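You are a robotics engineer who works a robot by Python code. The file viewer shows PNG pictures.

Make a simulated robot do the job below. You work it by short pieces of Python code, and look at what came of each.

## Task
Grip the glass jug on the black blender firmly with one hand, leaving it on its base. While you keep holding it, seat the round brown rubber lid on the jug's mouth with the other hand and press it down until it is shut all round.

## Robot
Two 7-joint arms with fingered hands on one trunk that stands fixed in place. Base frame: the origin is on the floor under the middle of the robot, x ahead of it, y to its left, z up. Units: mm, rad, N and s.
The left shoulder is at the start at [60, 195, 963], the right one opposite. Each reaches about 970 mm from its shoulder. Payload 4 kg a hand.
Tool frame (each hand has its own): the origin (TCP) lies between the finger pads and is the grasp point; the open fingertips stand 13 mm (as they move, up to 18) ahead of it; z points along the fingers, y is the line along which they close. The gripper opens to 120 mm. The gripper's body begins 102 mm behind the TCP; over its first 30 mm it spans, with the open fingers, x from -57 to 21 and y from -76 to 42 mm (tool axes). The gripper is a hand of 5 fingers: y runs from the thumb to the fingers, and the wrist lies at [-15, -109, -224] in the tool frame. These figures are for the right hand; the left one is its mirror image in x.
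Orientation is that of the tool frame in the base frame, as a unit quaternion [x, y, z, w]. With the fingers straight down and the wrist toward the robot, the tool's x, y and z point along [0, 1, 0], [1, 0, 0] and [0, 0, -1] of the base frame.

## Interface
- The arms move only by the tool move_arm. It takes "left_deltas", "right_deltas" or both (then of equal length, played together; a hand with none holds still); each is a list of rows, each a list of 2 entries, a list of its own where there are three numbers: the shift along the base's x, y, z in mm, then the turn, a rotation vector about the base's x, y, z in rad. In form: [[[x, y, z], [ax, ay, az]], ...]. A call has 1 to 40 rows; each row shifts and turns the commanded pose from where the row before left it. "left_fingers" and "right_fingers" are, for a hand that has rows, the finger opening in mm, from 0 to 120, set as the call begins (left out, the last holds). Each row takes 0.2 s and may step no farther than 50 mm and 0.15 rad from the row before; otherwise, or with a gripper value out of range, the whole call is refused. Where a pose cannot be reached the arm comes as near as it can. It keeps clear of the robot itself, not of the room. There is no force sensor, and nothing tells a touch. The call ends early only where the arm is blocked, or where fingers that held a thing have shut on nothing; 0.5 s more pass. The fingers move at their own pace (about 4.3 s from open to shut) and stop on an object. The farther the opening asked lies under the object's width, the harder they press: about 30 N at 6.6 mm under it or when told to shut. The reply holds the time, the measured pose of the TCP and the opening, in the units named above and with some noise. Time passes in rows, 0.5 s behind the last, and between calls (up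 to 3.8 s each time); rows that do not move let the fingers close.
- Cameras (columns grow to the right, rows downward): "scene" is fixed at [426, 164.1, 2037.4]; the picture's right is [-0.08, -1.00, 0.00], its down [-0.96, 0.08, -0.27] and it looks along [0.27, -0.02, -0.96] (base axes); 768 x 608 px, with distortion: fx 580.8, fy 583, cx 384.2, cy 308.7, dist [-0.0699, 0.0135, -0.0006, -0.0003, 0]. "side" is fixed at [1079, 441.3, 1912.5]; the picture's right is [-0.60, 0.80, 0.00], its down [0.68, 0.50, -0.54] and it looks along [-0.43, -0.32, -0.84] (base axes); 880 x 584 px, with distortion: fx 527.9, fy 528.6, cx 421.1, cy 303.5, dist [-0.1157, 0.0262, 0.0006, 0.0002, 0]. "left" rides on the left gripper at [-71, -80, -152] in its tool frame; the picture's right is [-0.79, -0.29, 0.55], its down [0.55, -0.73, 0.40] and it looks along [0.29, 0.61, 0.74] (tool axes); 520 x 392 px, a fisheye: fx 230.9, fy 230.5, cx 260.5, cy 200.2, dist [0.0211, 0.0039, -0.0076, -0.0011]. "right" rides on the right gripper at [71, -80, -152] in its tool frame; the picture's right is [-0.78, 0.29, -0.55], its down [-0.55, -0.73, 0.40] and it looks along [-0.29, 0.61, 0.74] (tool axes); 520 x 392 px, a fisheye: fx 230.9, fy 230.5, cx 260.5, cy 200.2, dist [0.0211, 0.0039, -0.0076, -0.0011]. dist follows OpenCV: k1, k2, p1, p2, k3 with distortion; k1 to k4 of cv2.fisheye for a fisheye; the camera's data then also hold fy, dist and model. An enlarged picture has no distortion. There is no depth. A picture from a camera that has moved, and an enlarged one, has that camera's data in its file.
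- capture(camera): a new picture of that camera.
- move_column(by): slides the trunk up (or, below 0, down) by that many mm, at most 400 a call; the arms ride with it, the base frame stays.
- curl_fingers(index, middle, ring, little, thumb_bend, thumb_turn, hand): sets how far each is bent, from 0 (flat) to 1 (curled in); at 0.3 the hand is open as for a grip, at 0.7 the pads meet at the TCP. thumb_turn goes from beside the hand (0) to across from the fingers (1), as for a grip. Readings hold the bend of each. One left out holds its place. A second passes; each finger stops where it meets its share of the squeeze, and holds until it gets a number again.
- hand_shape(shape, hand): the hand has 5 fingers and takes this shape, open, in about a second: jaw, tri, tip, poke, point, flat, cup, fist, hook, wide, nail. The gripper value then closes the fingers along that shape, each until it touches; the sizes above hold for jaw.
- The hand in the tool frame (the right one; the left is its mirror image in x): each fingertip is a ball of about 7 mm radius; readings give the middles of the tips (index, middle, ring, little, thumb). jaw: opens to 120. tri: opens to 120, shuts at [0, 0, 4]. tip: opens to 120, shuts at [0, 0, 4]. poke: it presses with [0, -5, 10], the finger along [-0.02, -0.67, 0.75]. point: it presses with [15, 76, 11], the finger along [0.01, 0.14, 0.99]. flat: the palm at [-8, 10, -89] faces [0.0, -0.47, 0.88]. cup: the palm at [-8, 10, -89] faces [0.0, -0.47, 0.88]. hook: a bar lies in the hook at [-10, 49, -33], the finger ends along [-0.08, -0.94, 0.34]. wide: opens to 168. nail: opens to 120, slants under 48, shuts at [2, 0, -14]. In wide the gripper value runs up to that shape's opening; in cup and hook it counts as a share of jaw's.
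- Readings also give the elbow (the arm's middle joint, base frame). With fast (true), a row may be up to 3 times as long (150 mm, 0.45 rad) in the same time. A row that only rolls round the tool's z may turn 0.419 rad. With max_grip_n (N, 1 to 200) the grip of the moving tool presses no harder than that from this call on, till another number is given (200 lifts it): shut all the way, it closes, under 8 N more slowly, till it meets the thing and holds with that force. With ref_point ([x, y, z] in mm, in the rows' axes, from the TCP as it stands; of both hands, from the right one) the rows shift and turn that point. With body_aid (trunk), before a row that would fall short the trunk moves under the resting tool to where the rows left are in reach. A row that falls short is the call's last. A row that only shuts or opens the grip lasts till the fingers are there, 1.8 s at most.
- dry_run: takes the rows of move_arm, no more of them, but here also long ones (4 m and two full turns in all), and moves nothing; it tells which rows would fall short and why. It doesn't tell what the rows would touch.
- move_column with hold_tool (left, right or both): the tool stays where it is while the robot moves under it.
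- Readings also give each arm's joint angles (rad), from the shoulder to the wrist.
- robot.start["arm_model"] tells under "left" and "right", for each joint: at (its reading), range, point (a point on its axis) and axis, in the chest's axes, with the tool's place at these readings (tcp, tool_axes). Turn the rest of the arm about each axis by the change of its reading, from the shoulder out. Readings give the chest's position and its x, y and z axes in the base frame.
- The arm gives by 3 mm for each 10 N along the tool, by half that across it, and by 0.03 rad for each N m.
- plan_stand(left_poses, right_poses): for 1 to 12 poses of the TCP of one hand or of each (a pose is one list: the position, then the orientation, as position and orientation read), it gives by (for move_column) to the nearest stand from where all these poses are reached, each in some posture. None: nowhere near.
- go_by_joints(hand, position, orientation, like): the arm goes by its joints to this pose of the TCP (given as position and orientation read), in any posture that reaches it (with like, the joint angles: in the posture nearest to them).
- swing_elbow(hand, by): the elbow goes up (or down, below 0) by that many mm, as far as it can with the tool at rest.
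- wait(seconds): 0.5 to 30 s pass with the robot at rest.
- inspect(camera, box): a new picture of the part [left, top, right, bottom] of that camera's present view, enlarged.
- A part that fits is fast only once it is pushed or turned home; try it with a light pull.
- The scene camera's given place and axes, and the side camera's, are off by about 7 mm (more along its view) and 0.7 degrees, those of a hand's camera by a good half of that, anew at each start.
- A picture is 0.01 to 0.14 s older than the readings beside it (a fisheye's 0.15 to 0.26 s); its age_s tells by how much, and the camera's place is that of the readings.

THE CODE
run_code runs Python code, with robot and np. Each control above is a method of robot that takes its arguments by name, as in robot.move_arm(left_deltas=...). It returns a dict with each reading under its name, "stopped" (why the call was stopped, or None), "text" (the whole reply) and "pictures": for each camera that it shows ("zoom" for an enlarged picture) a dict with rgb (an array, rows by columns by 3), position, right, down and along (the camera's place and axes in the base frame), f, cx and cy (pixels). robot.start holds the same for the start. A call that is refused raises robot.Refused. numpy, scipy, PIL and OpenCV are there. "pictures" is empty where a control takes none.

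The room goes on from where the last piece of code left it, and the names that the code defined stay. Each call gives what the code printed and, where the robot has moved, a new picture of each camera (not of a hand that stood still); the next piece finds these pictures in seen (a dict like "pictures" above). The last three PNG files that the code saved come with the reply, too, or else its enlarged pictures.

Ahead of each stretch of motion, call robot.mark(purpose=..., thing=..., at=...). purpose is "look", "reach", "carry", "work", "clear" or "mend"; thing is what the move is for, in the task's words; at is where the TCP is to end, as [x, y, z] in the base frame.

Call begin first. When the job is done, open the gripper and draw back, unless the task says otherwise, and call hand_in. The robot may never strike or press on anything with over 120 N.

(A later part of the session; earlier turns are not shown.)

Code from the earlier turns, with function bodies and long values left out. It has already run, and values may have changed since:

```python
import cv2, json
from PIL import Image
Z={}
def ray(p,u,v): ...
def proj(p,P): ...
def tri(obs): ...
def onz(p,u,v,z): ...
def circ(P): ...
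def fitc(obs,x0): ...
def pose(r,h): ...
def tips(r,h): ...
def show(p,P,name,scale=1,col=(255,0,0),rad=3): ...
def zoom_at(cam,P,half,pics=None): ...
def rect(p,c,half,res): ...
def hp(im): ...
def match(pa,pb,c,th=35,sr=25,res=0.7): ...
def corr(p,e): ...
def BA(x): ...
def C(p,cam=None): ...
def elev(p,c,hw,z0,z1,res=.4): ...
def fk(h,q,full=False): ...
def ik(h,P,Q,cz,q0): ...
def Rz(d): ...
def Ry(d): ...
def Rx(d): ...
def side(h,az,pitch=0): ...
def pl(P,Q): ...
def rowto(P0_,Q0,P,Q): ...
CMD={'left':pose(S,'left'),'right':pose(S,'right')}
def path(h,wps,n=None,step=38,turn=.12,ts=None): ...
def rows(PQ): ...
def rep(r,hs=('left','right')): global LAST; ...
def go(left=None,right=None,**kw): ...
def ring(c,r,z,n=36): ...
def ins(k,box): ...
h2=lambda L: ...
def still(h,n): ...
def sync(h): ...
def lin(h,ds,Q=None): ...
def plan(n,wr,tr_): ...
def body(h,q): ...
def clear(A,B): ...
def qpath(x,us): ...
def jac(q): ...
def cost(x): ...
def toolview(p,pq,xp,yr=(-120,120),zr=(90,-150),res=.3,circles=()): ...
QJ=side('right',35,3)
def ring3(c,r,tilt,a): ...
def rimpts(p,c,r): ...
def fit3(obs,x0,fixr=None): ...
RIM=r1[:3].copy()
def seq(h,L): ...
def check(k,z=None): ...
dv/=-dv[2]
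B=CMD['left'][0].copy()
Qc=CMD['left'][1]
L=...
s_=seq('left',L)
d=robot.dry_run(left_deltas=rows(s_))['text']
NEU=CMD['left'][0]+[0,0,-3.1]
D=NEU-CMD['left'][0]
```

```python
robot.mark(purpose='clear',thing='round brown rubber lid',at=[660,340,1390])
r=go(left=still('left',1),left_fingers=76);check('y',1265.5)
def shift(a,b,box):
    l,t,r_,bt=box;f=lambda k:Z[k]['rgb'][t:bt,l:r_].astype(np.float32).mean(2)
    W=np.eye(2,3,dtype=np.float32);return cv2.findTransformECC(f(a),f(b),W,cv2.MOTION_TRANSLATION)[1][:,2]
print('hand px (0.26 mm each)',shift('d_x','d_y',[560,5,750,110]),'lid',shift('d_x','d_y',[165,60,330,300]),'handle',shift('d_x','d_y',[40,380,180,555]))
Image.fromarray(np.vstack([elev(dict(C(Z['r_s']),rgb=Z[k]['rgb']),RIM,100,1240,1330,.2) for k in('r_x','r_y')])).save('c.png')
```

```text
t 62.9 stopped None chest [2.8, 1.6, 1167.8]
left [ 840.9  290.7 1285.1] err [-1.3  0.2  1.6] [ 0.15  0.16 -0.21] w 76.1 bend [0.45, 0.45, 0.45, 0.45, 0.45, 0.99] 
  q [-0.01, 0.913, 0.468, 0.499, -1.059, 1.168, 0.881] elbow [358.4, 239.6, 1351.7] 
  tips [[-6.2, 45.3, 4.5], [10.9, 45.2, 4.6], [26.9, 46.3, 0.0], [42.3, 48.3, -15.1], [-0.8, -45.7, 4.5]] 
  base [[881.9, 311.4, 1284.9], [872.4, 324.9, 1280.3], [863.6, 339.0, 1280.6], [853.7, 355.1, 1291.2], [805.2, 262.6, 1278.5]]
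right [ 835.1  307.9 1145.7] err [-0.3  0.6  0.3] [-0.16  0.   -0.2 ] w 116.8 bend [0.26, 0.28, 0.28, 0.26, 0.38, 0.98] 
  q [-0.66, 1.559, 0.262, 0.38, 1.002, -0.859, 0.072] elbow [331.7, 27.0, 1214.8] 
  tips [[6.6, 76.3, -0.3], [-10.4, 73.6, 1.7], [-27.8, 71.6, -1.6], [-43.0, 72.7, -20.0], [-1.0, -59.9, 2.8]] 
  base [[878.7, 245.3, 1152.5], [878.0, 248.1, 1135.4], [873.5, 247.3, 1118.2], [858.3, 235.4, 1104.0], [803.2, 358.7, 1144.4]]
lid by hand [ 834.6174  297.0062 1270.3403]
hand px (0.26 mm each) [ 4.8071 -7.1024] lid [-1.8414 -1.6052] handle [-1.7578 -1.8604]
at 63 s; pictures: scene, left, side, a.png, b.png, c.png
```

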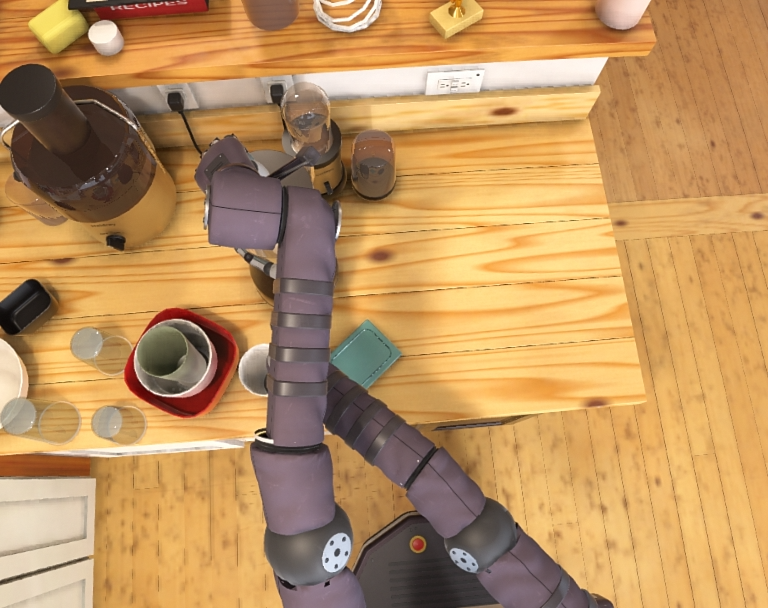

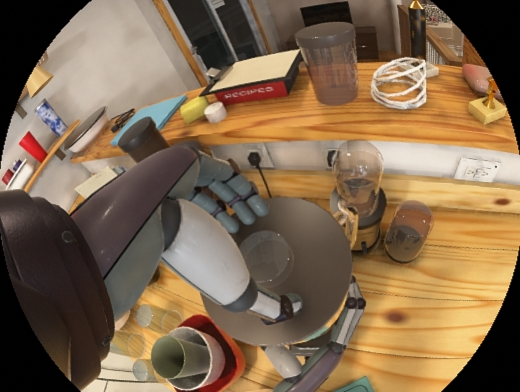

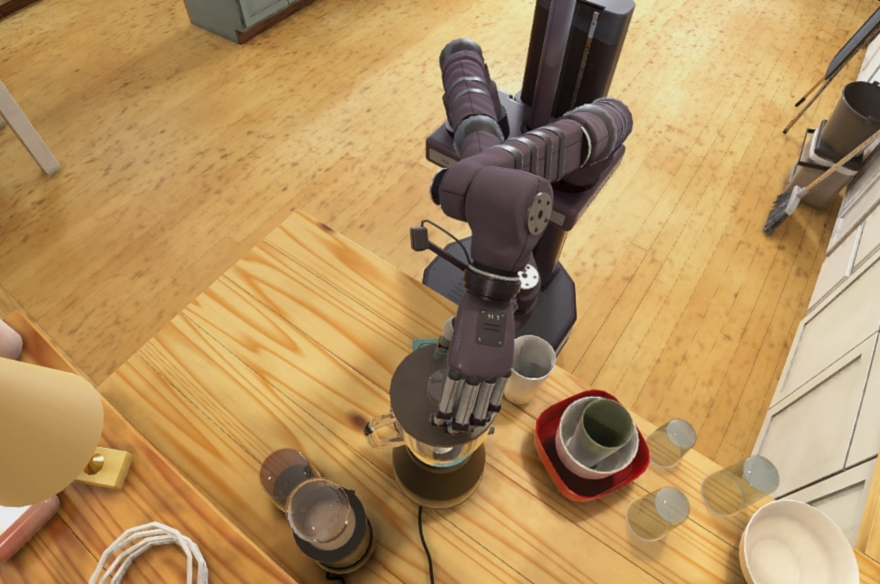

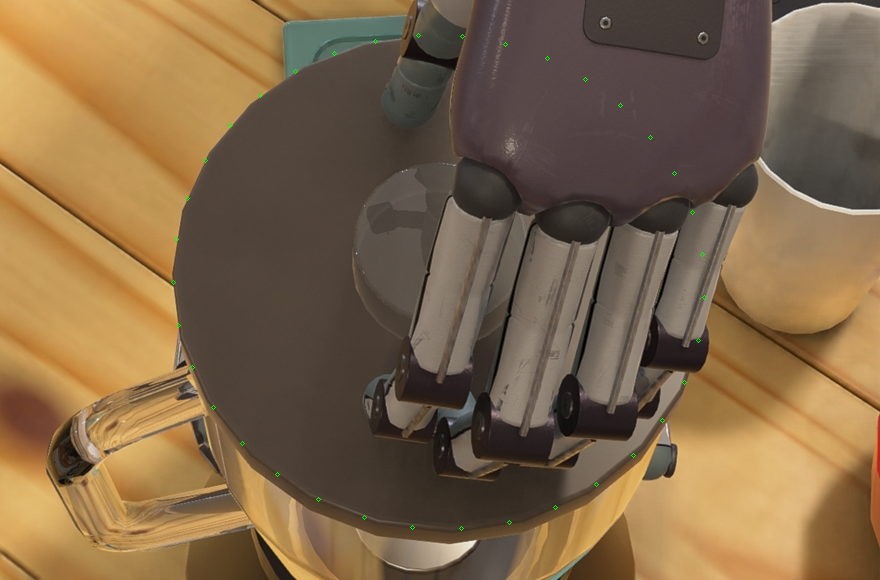

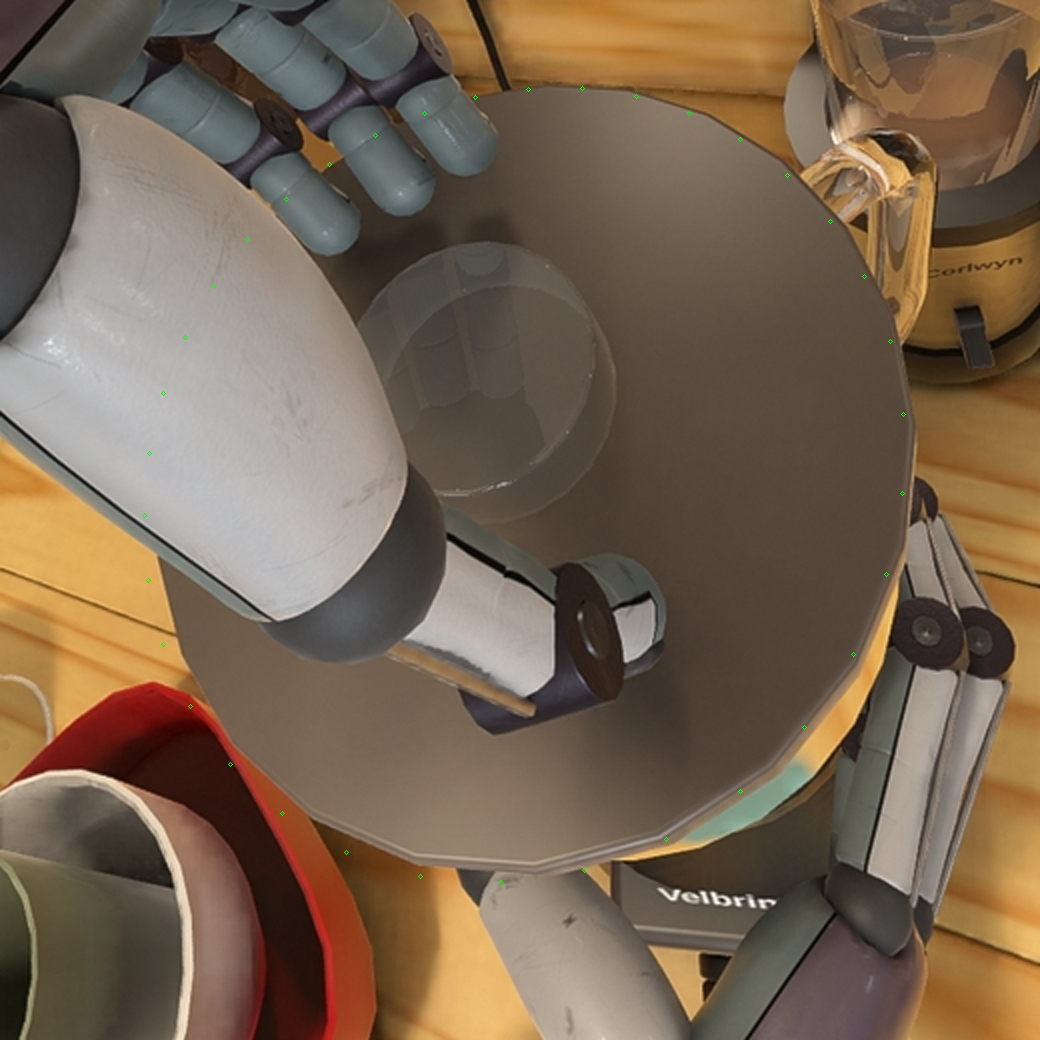

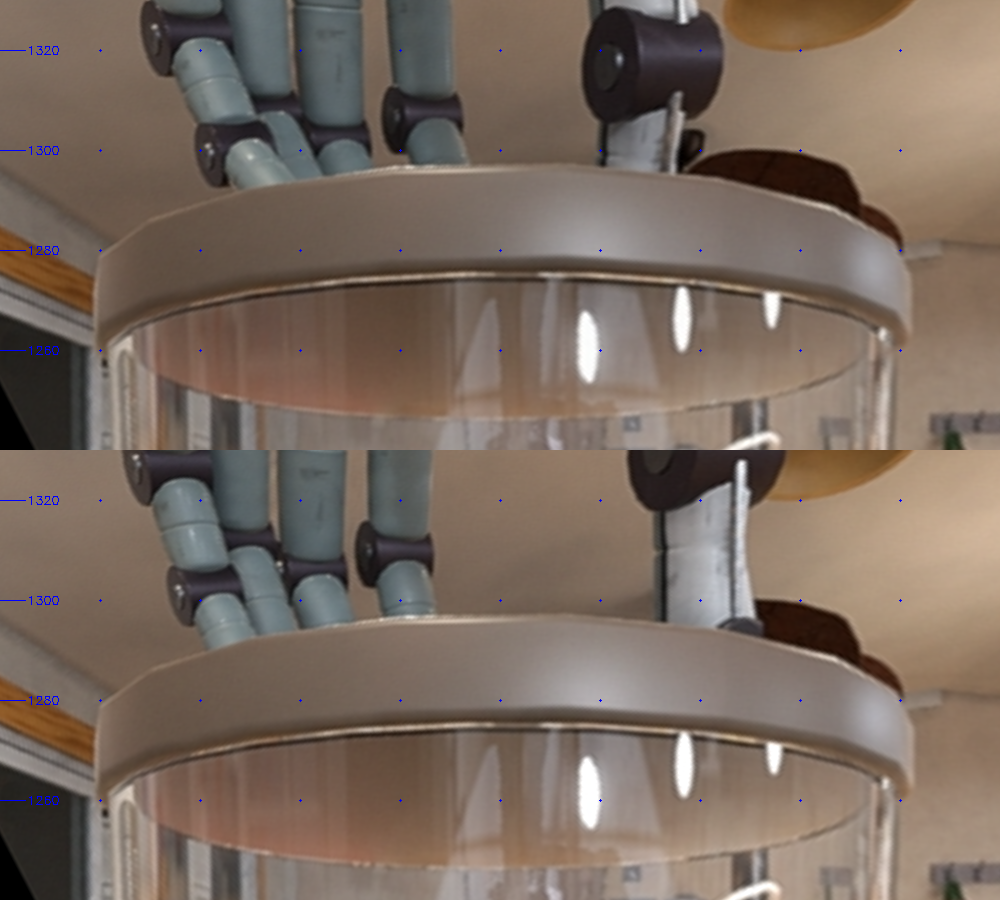

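```python
B,Qc=CMD['left']
L=[([-.5,0,4],-1),([-2,0,12],-3),([-5,0,24],-6),([-14,3,40],-8),([-32,12,56],-8),([-60,27,72],-8),([-92,46,85],-8),([-125,66,95],-8),([-157,86,102],-8),([-185,103,106],-8),([-205,115,108],-8),([-215,121,109],-8)]
s_=seq('left',[(B+d,Ry(a)*Qc) for d,a in L]);d=robot.dry_run(left_deltas=rows(s_))['text'];print(d[:200])
if 'every row' in d:
    robot.mark(purpose='clear',thing='round brown rubber lid',at=s_[0][-1].round().tolist())
    r=go(left=s_,left_fingers=120)
    POUT=CMD['right'][0]-QJ.apply([0,-20,190])
    robot.mark(purpose='clear',thing='glass jug',at=POUT.round().tolist())
    r=go(right=still('right',1),right_fingers=168)
    pq=pose(r,'right');cc=pq[1].inv().apply(np.r_[RIM[:2],1147]-pq[0])
    Image.fromarray(toolview(ins('s_z',[200,150,380,340]),pq,3,circles=[(cc[1],cc[2],64.5,(255,0,0))])).save('a.png')
```

```text
every row is in reach
left fingertips at the last pose, as now bent (base frame): [[667.0, 431.0, 1398.0], [658.0, 445.0, 1393.0], [649.0, 459.0, 1392.0], [638.0, 475.0, 1401.0], [591.0, 383.0, 1382.0
t 66.6 stopped None chest [3.1, 2.7, 1167.9]
left [ 627.2  410.4 1395.1] err [ 0.  -1.1  2.6] [-0.1   0.32 -0.2 ] w 111.9 bend [0.3, 0.3, 0.3, 0.31, 0.34, 0.97] 
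  q [0.309, 0.035, 0.33, 1.449, -0.635, 0.82, 0.81] elbow [109.5, 317.3, 1497.1] 
  tips [[-6.0, 66.7, 4.3], [10.8, 67.1, 4.3], [28.0, 67.8, 0.2], [43.0, 69.0, -18.8], [0.1, -66.9, 2.1]] 
  base [[684.7, 443.8, 1404.0], [676.5, 457.3, 1398.3], [666.9, 472.1, 1396.4], [654.0, 488.2, 1409.2], [574.6, 371.0, 1382.3]]
right [ 834.7  308.  1145.6] err [-0.7  0.7  0.2] [-0.19  0.08 -0.02] w 116.9 bend [0.26, 0.28, 0.28, 0.26, 0.38, 0.98] 
  q [-0.658, 1.562, 0.264, 0.375, 1.002, -0.855, 0.07] elbow [331.7, 27.0, 1214.8] 
  tips [[6.6, 76.3, -0.3], [-10.4, 73.6, 1.7], [-27.8, 71.6, -1.6], [-43.0, 72.7, -20.0], [0.0, -60.1, 3.4]] 
  base [[878.5, 245.5, 1152.3], [877.8, 248.3, 1135.3], [873.2, 247.5, 1118.1], [858.1, 235.6, 1103.9], [803.0, 359.2, 1145.3]]
t 68.0 stopped None chest [2.9, 2.7, 1167.9]
left [ 627.2  410.4 1395.3] err [ 0.  -1.1  2.8] [-0.1   0.32 -0.2 ] w 111.9 bend [0.3, 0.3, 0.3, 0.31, 0.34, 0.97] 
  q [0.309, 0.037, 0.33, 1.447, -0.635, 0.82, 0.81] elbow [109.5, 317.3, 1497.1] 
  tips [[-6.0, 66.7, 4.3], [10.8, 67.1, 4.3], [28.0, 67.8, 0.2], [43.0, 69.0, -18.8], [0.1, -66.9, 2.1]] 
  base [[684.7, 443.8, 1404.2], [676.5, 457.3, 1398.5], [666.9, 472.1, 1396.6], [654.0, 488.2, 1409.4], [574.6, 371.0, 1382.5]]
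right [ 834.7  307.7 1146.2] err [-0.7  0.4  0.8] [-0.09  0.03 -0.28] w 167.5 bend [0.17, 0.18, 0.16, 0.05, 0.0, 1.0] 
  q [-0.658, 1.56, 0.265, 0.375, 1.004, -0.855, 0.068] elbow [331.7, 27.0, 1214.8] 
  tips [[5.7, 90.5, -12.4], [-11.9, 92.1, -13.2], [-27.6, 92.1, -16.6], [-46.0, 90.5, -35.5], [0.1, -90.4, -16.3]] 
  base [[876.3, 226.4, 1152.6], [875.8, 224.1, 1135.1], [872.3, 221.7, 1119.6], [855.1, 211.7, 1102.3], [769.8, 372.7, 1147.1]]
at 68 s; pictures: scene, right, left, side, a.png
```

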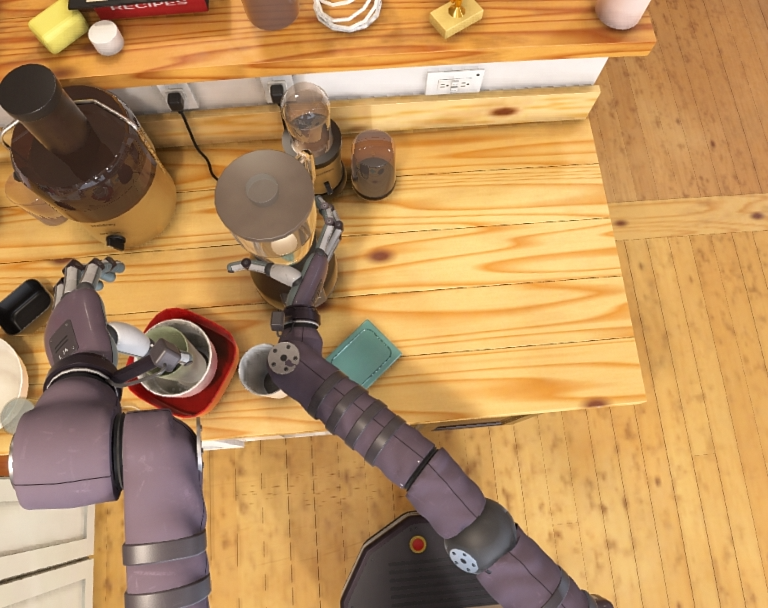

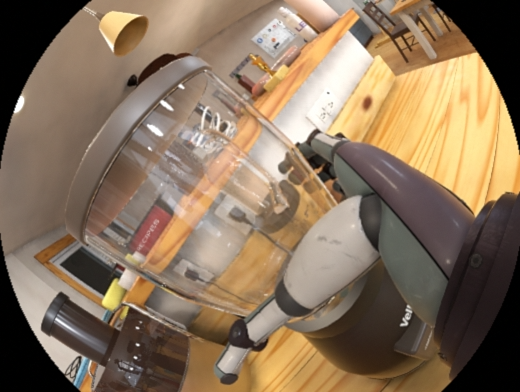

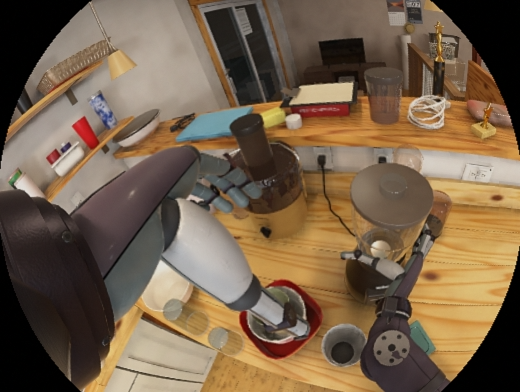

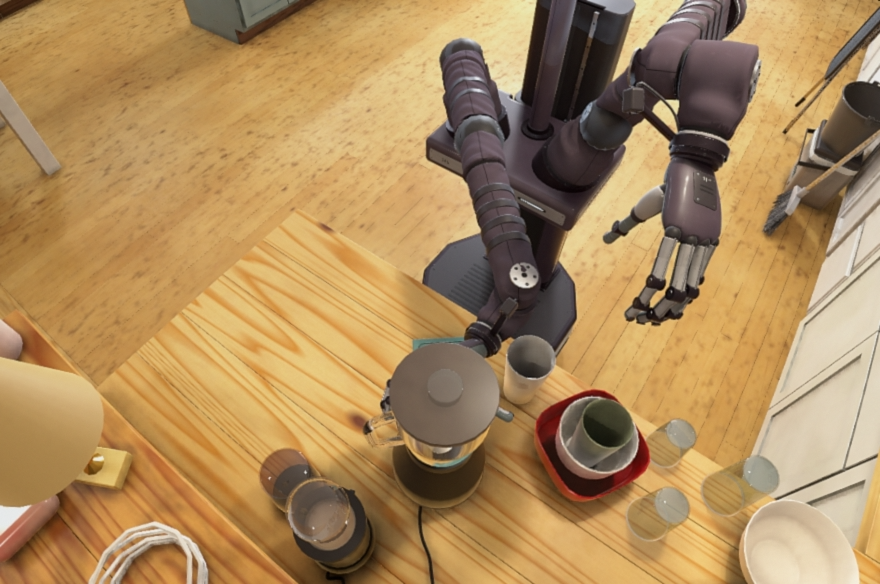

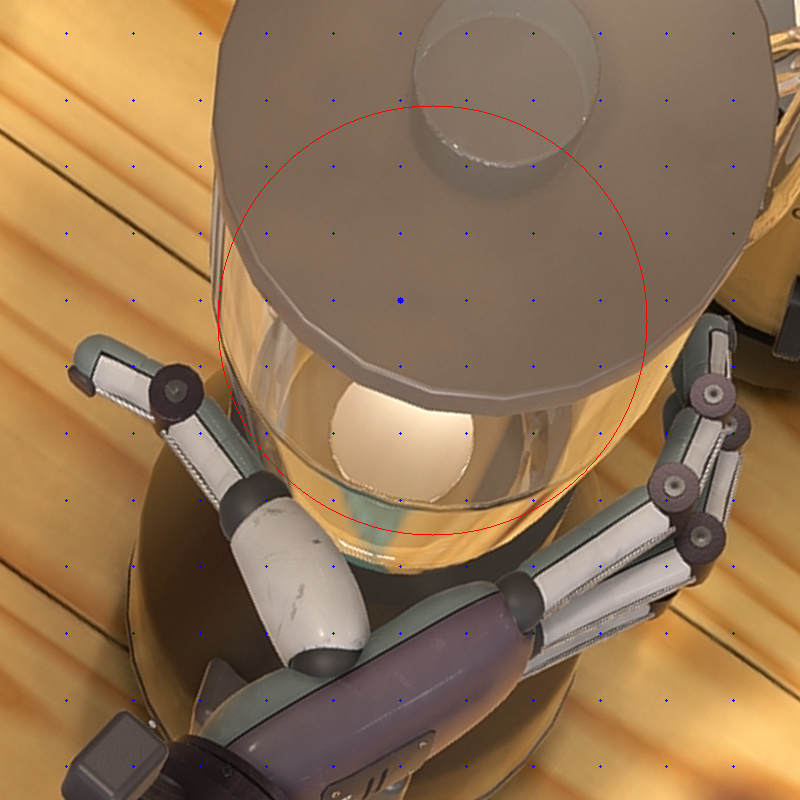

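```python
pr_=path('right',[(CMD['right'][0]-QJ.apply([0,-4,65]),QJ),(POUT,QJ)],n=10,ts=[0,.45,1])
d=robot.dry_run(right_deltas=rows(pr_))['text'];print(d[:200])
if 'every row' in d:
    r=go(right=pr_)
    Image.fromarray(np.hstack([Z['s_jug']['rgb'],ins('s_end',[190,130,390,330])['rgb']])).save('a.png')
    Image.fromarray(np.hstack([Z['d_jug']['rgb'],ins('d_end',[340,325,540,525])['rgb']])).save('b.png')
    Image.fromarray(elev(ins('r_end',[80,175,265,350]),RIM,135,1060,1310,.3)).save('c.png')
```

```text
every row is in reach
right fingertips at the last pose, as now bent (base frame): [[734.0, 102.0, 1164.0], [733.0, 102.0, 1146.0], [729.0, 97.0, 1130.0], [712.0, 87.0, 1113.0], [626.0, 249.0, 1159.0]
t 73.4 stopped None chest [2.5, 1.3, 1168.2]
left [ 627.1  410.4 1395.4] err [-0.1 -1.1  2.9] [-0.1   0.32 -0.2 ] w 111.9 bend [0.3, 0.3, 0.3, 0.31, 0.34, 0.97] 
  q [0.311, 0.038, 0.328, 1.447, -0.635, 0.819, 0.81] elbow [109.5, 317.3, 1497.1] 
  tips [[-6.0, 66.7, 4.3], [10.8, 67.1, 4.3], [28.0, 67.8, 0.2], [43.0, 69.0, -18.8], [0.1, -66.9, 2.1]] 
  base [[684.6, 443.8, 1404.3], [676.4, 457.3, 1398.6], [666.8, 472.1, 1396.7], [653.9, 488.2, 1409.5], [574.5, 371.0, 1382.6]]
right [ 690.6  181.8 1156.1] err [-0.8 -0.3  0.8] [ 0.02  0.24 -0.08] w 167.5 bend [0.17, 0.19, 0.16, 0.04, 0.0, 1.0] 
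  q [-0.698, 0.944, 0.084, 1.614, 0.878, -1.194, 0.703] elbow [290.8, -66.5, 1400.9] 
  tips [[5.7, 90.5, -12.4], [-12.3, 91.6, -11.6], [-27.6, 92.1, -16.6], [-46.6, 90.6, -36.3], [0.9, -91.3, -15.8]] 
  base [[732.5, 100.7, 1162.2], [733.0, 99.7, 1144.2], [728.4, 96.0, 1129.2], [710.6, 85.4, 1111.3], [625.4, 247.7, 1158.1]]
at 75 s; pictures: scene, right, side, a.png, b.png, c.png
```

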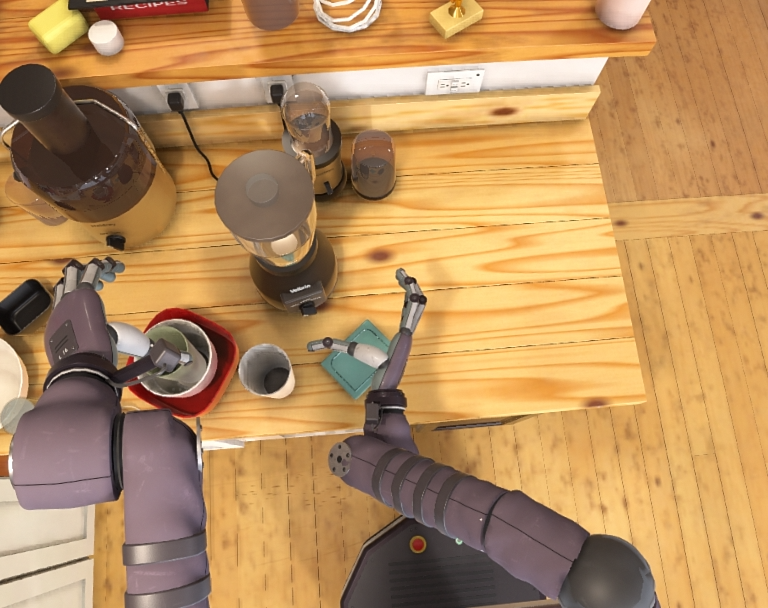

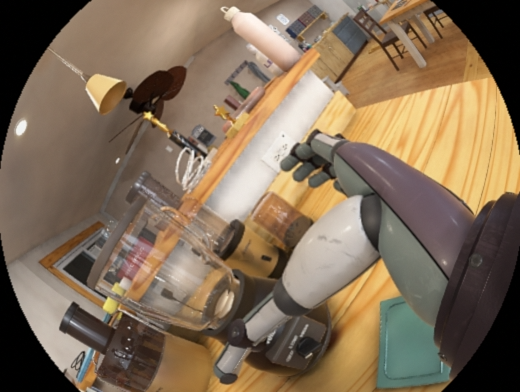

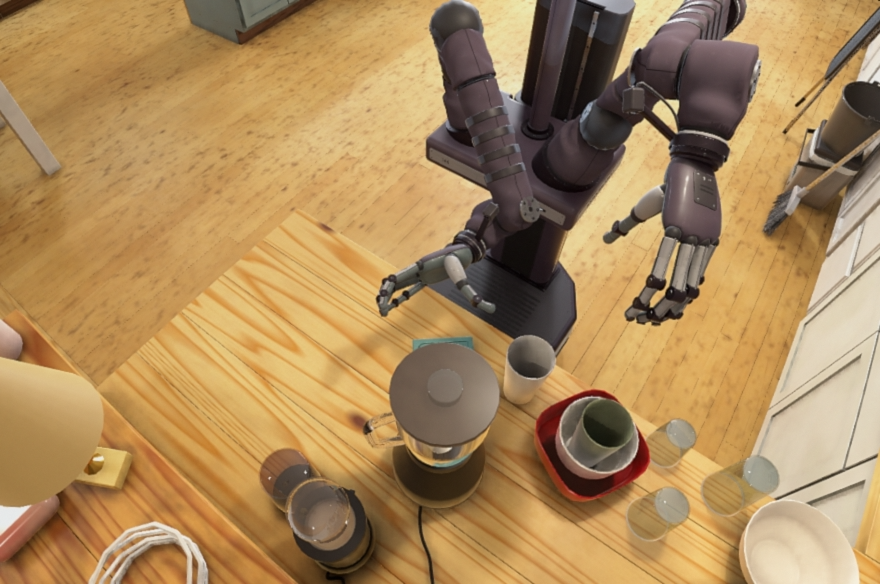

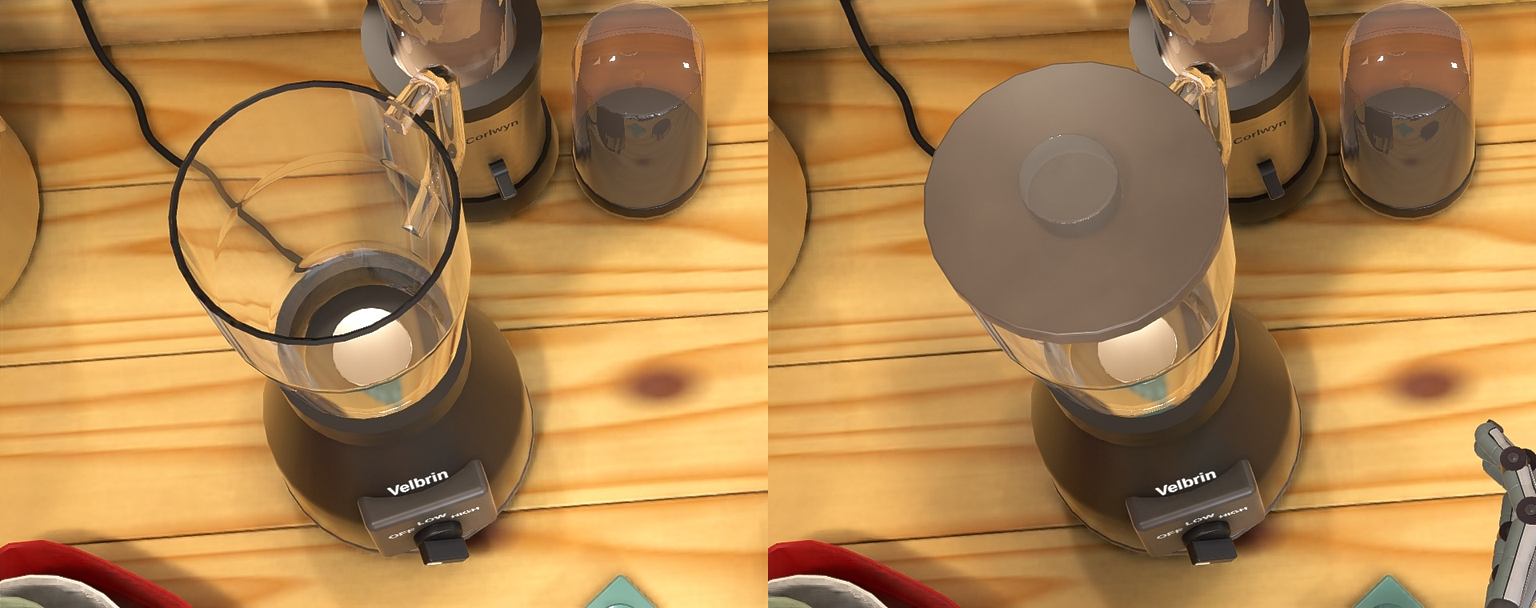

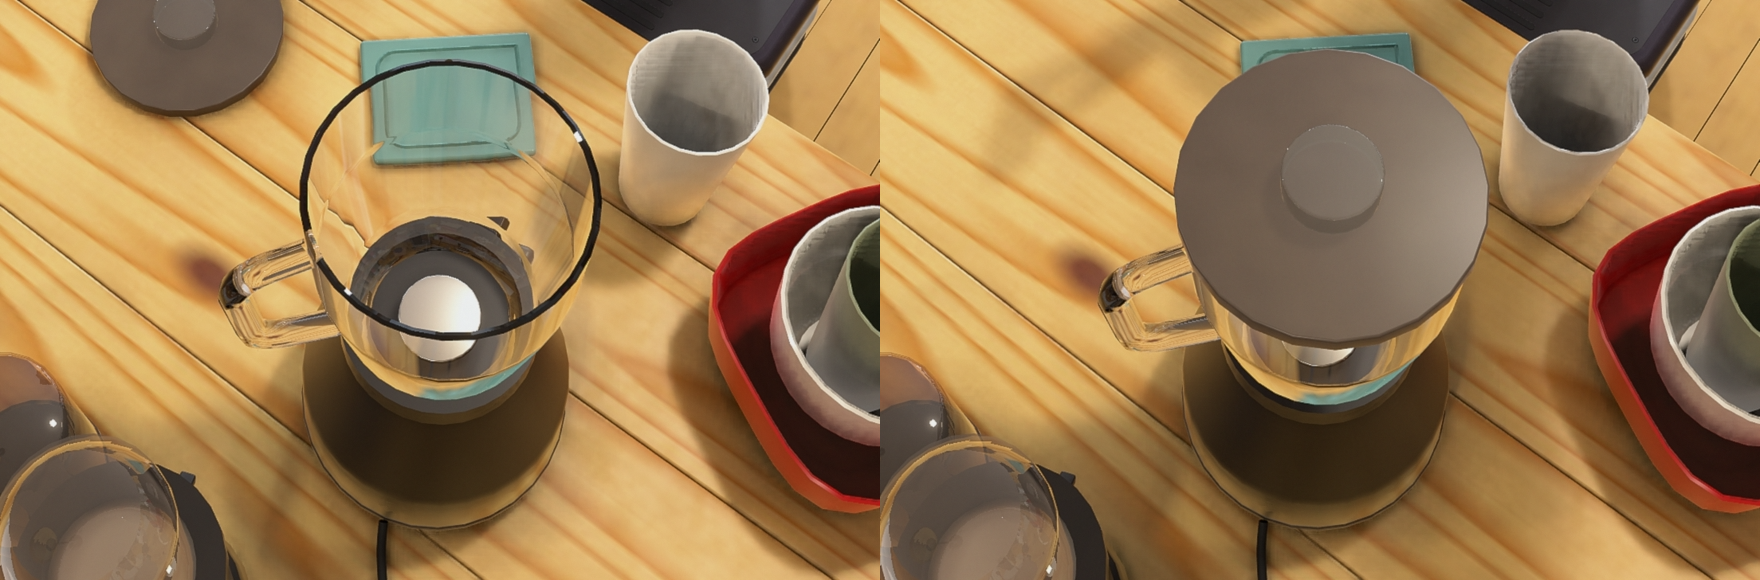

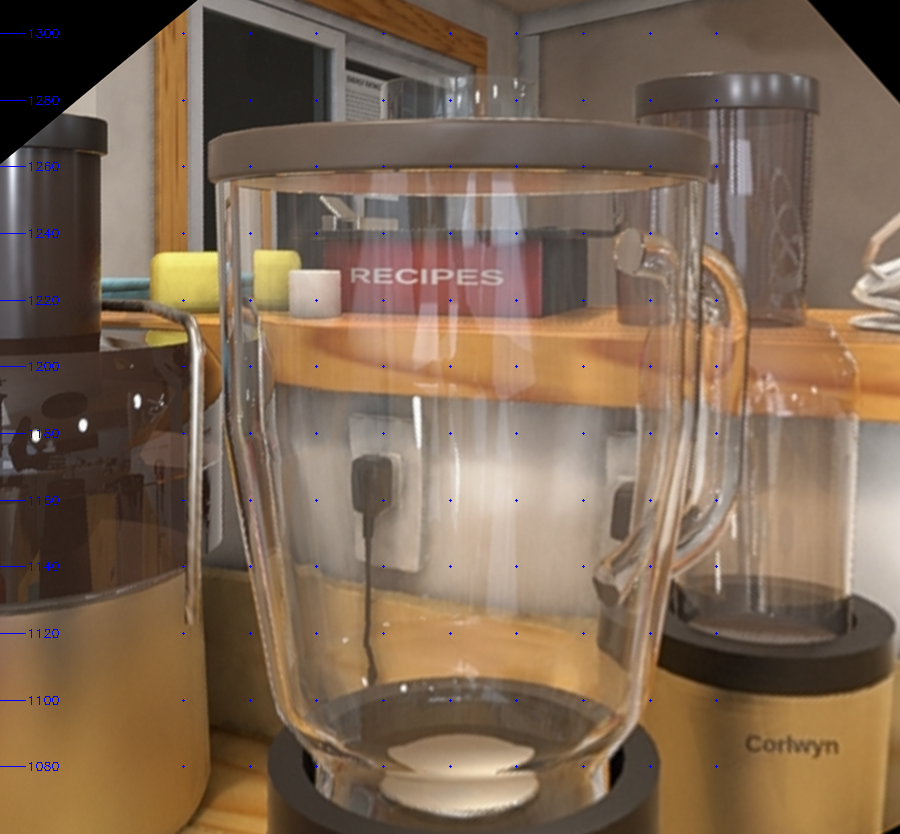

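Request:
hand_in()

```text
Handed in.
```

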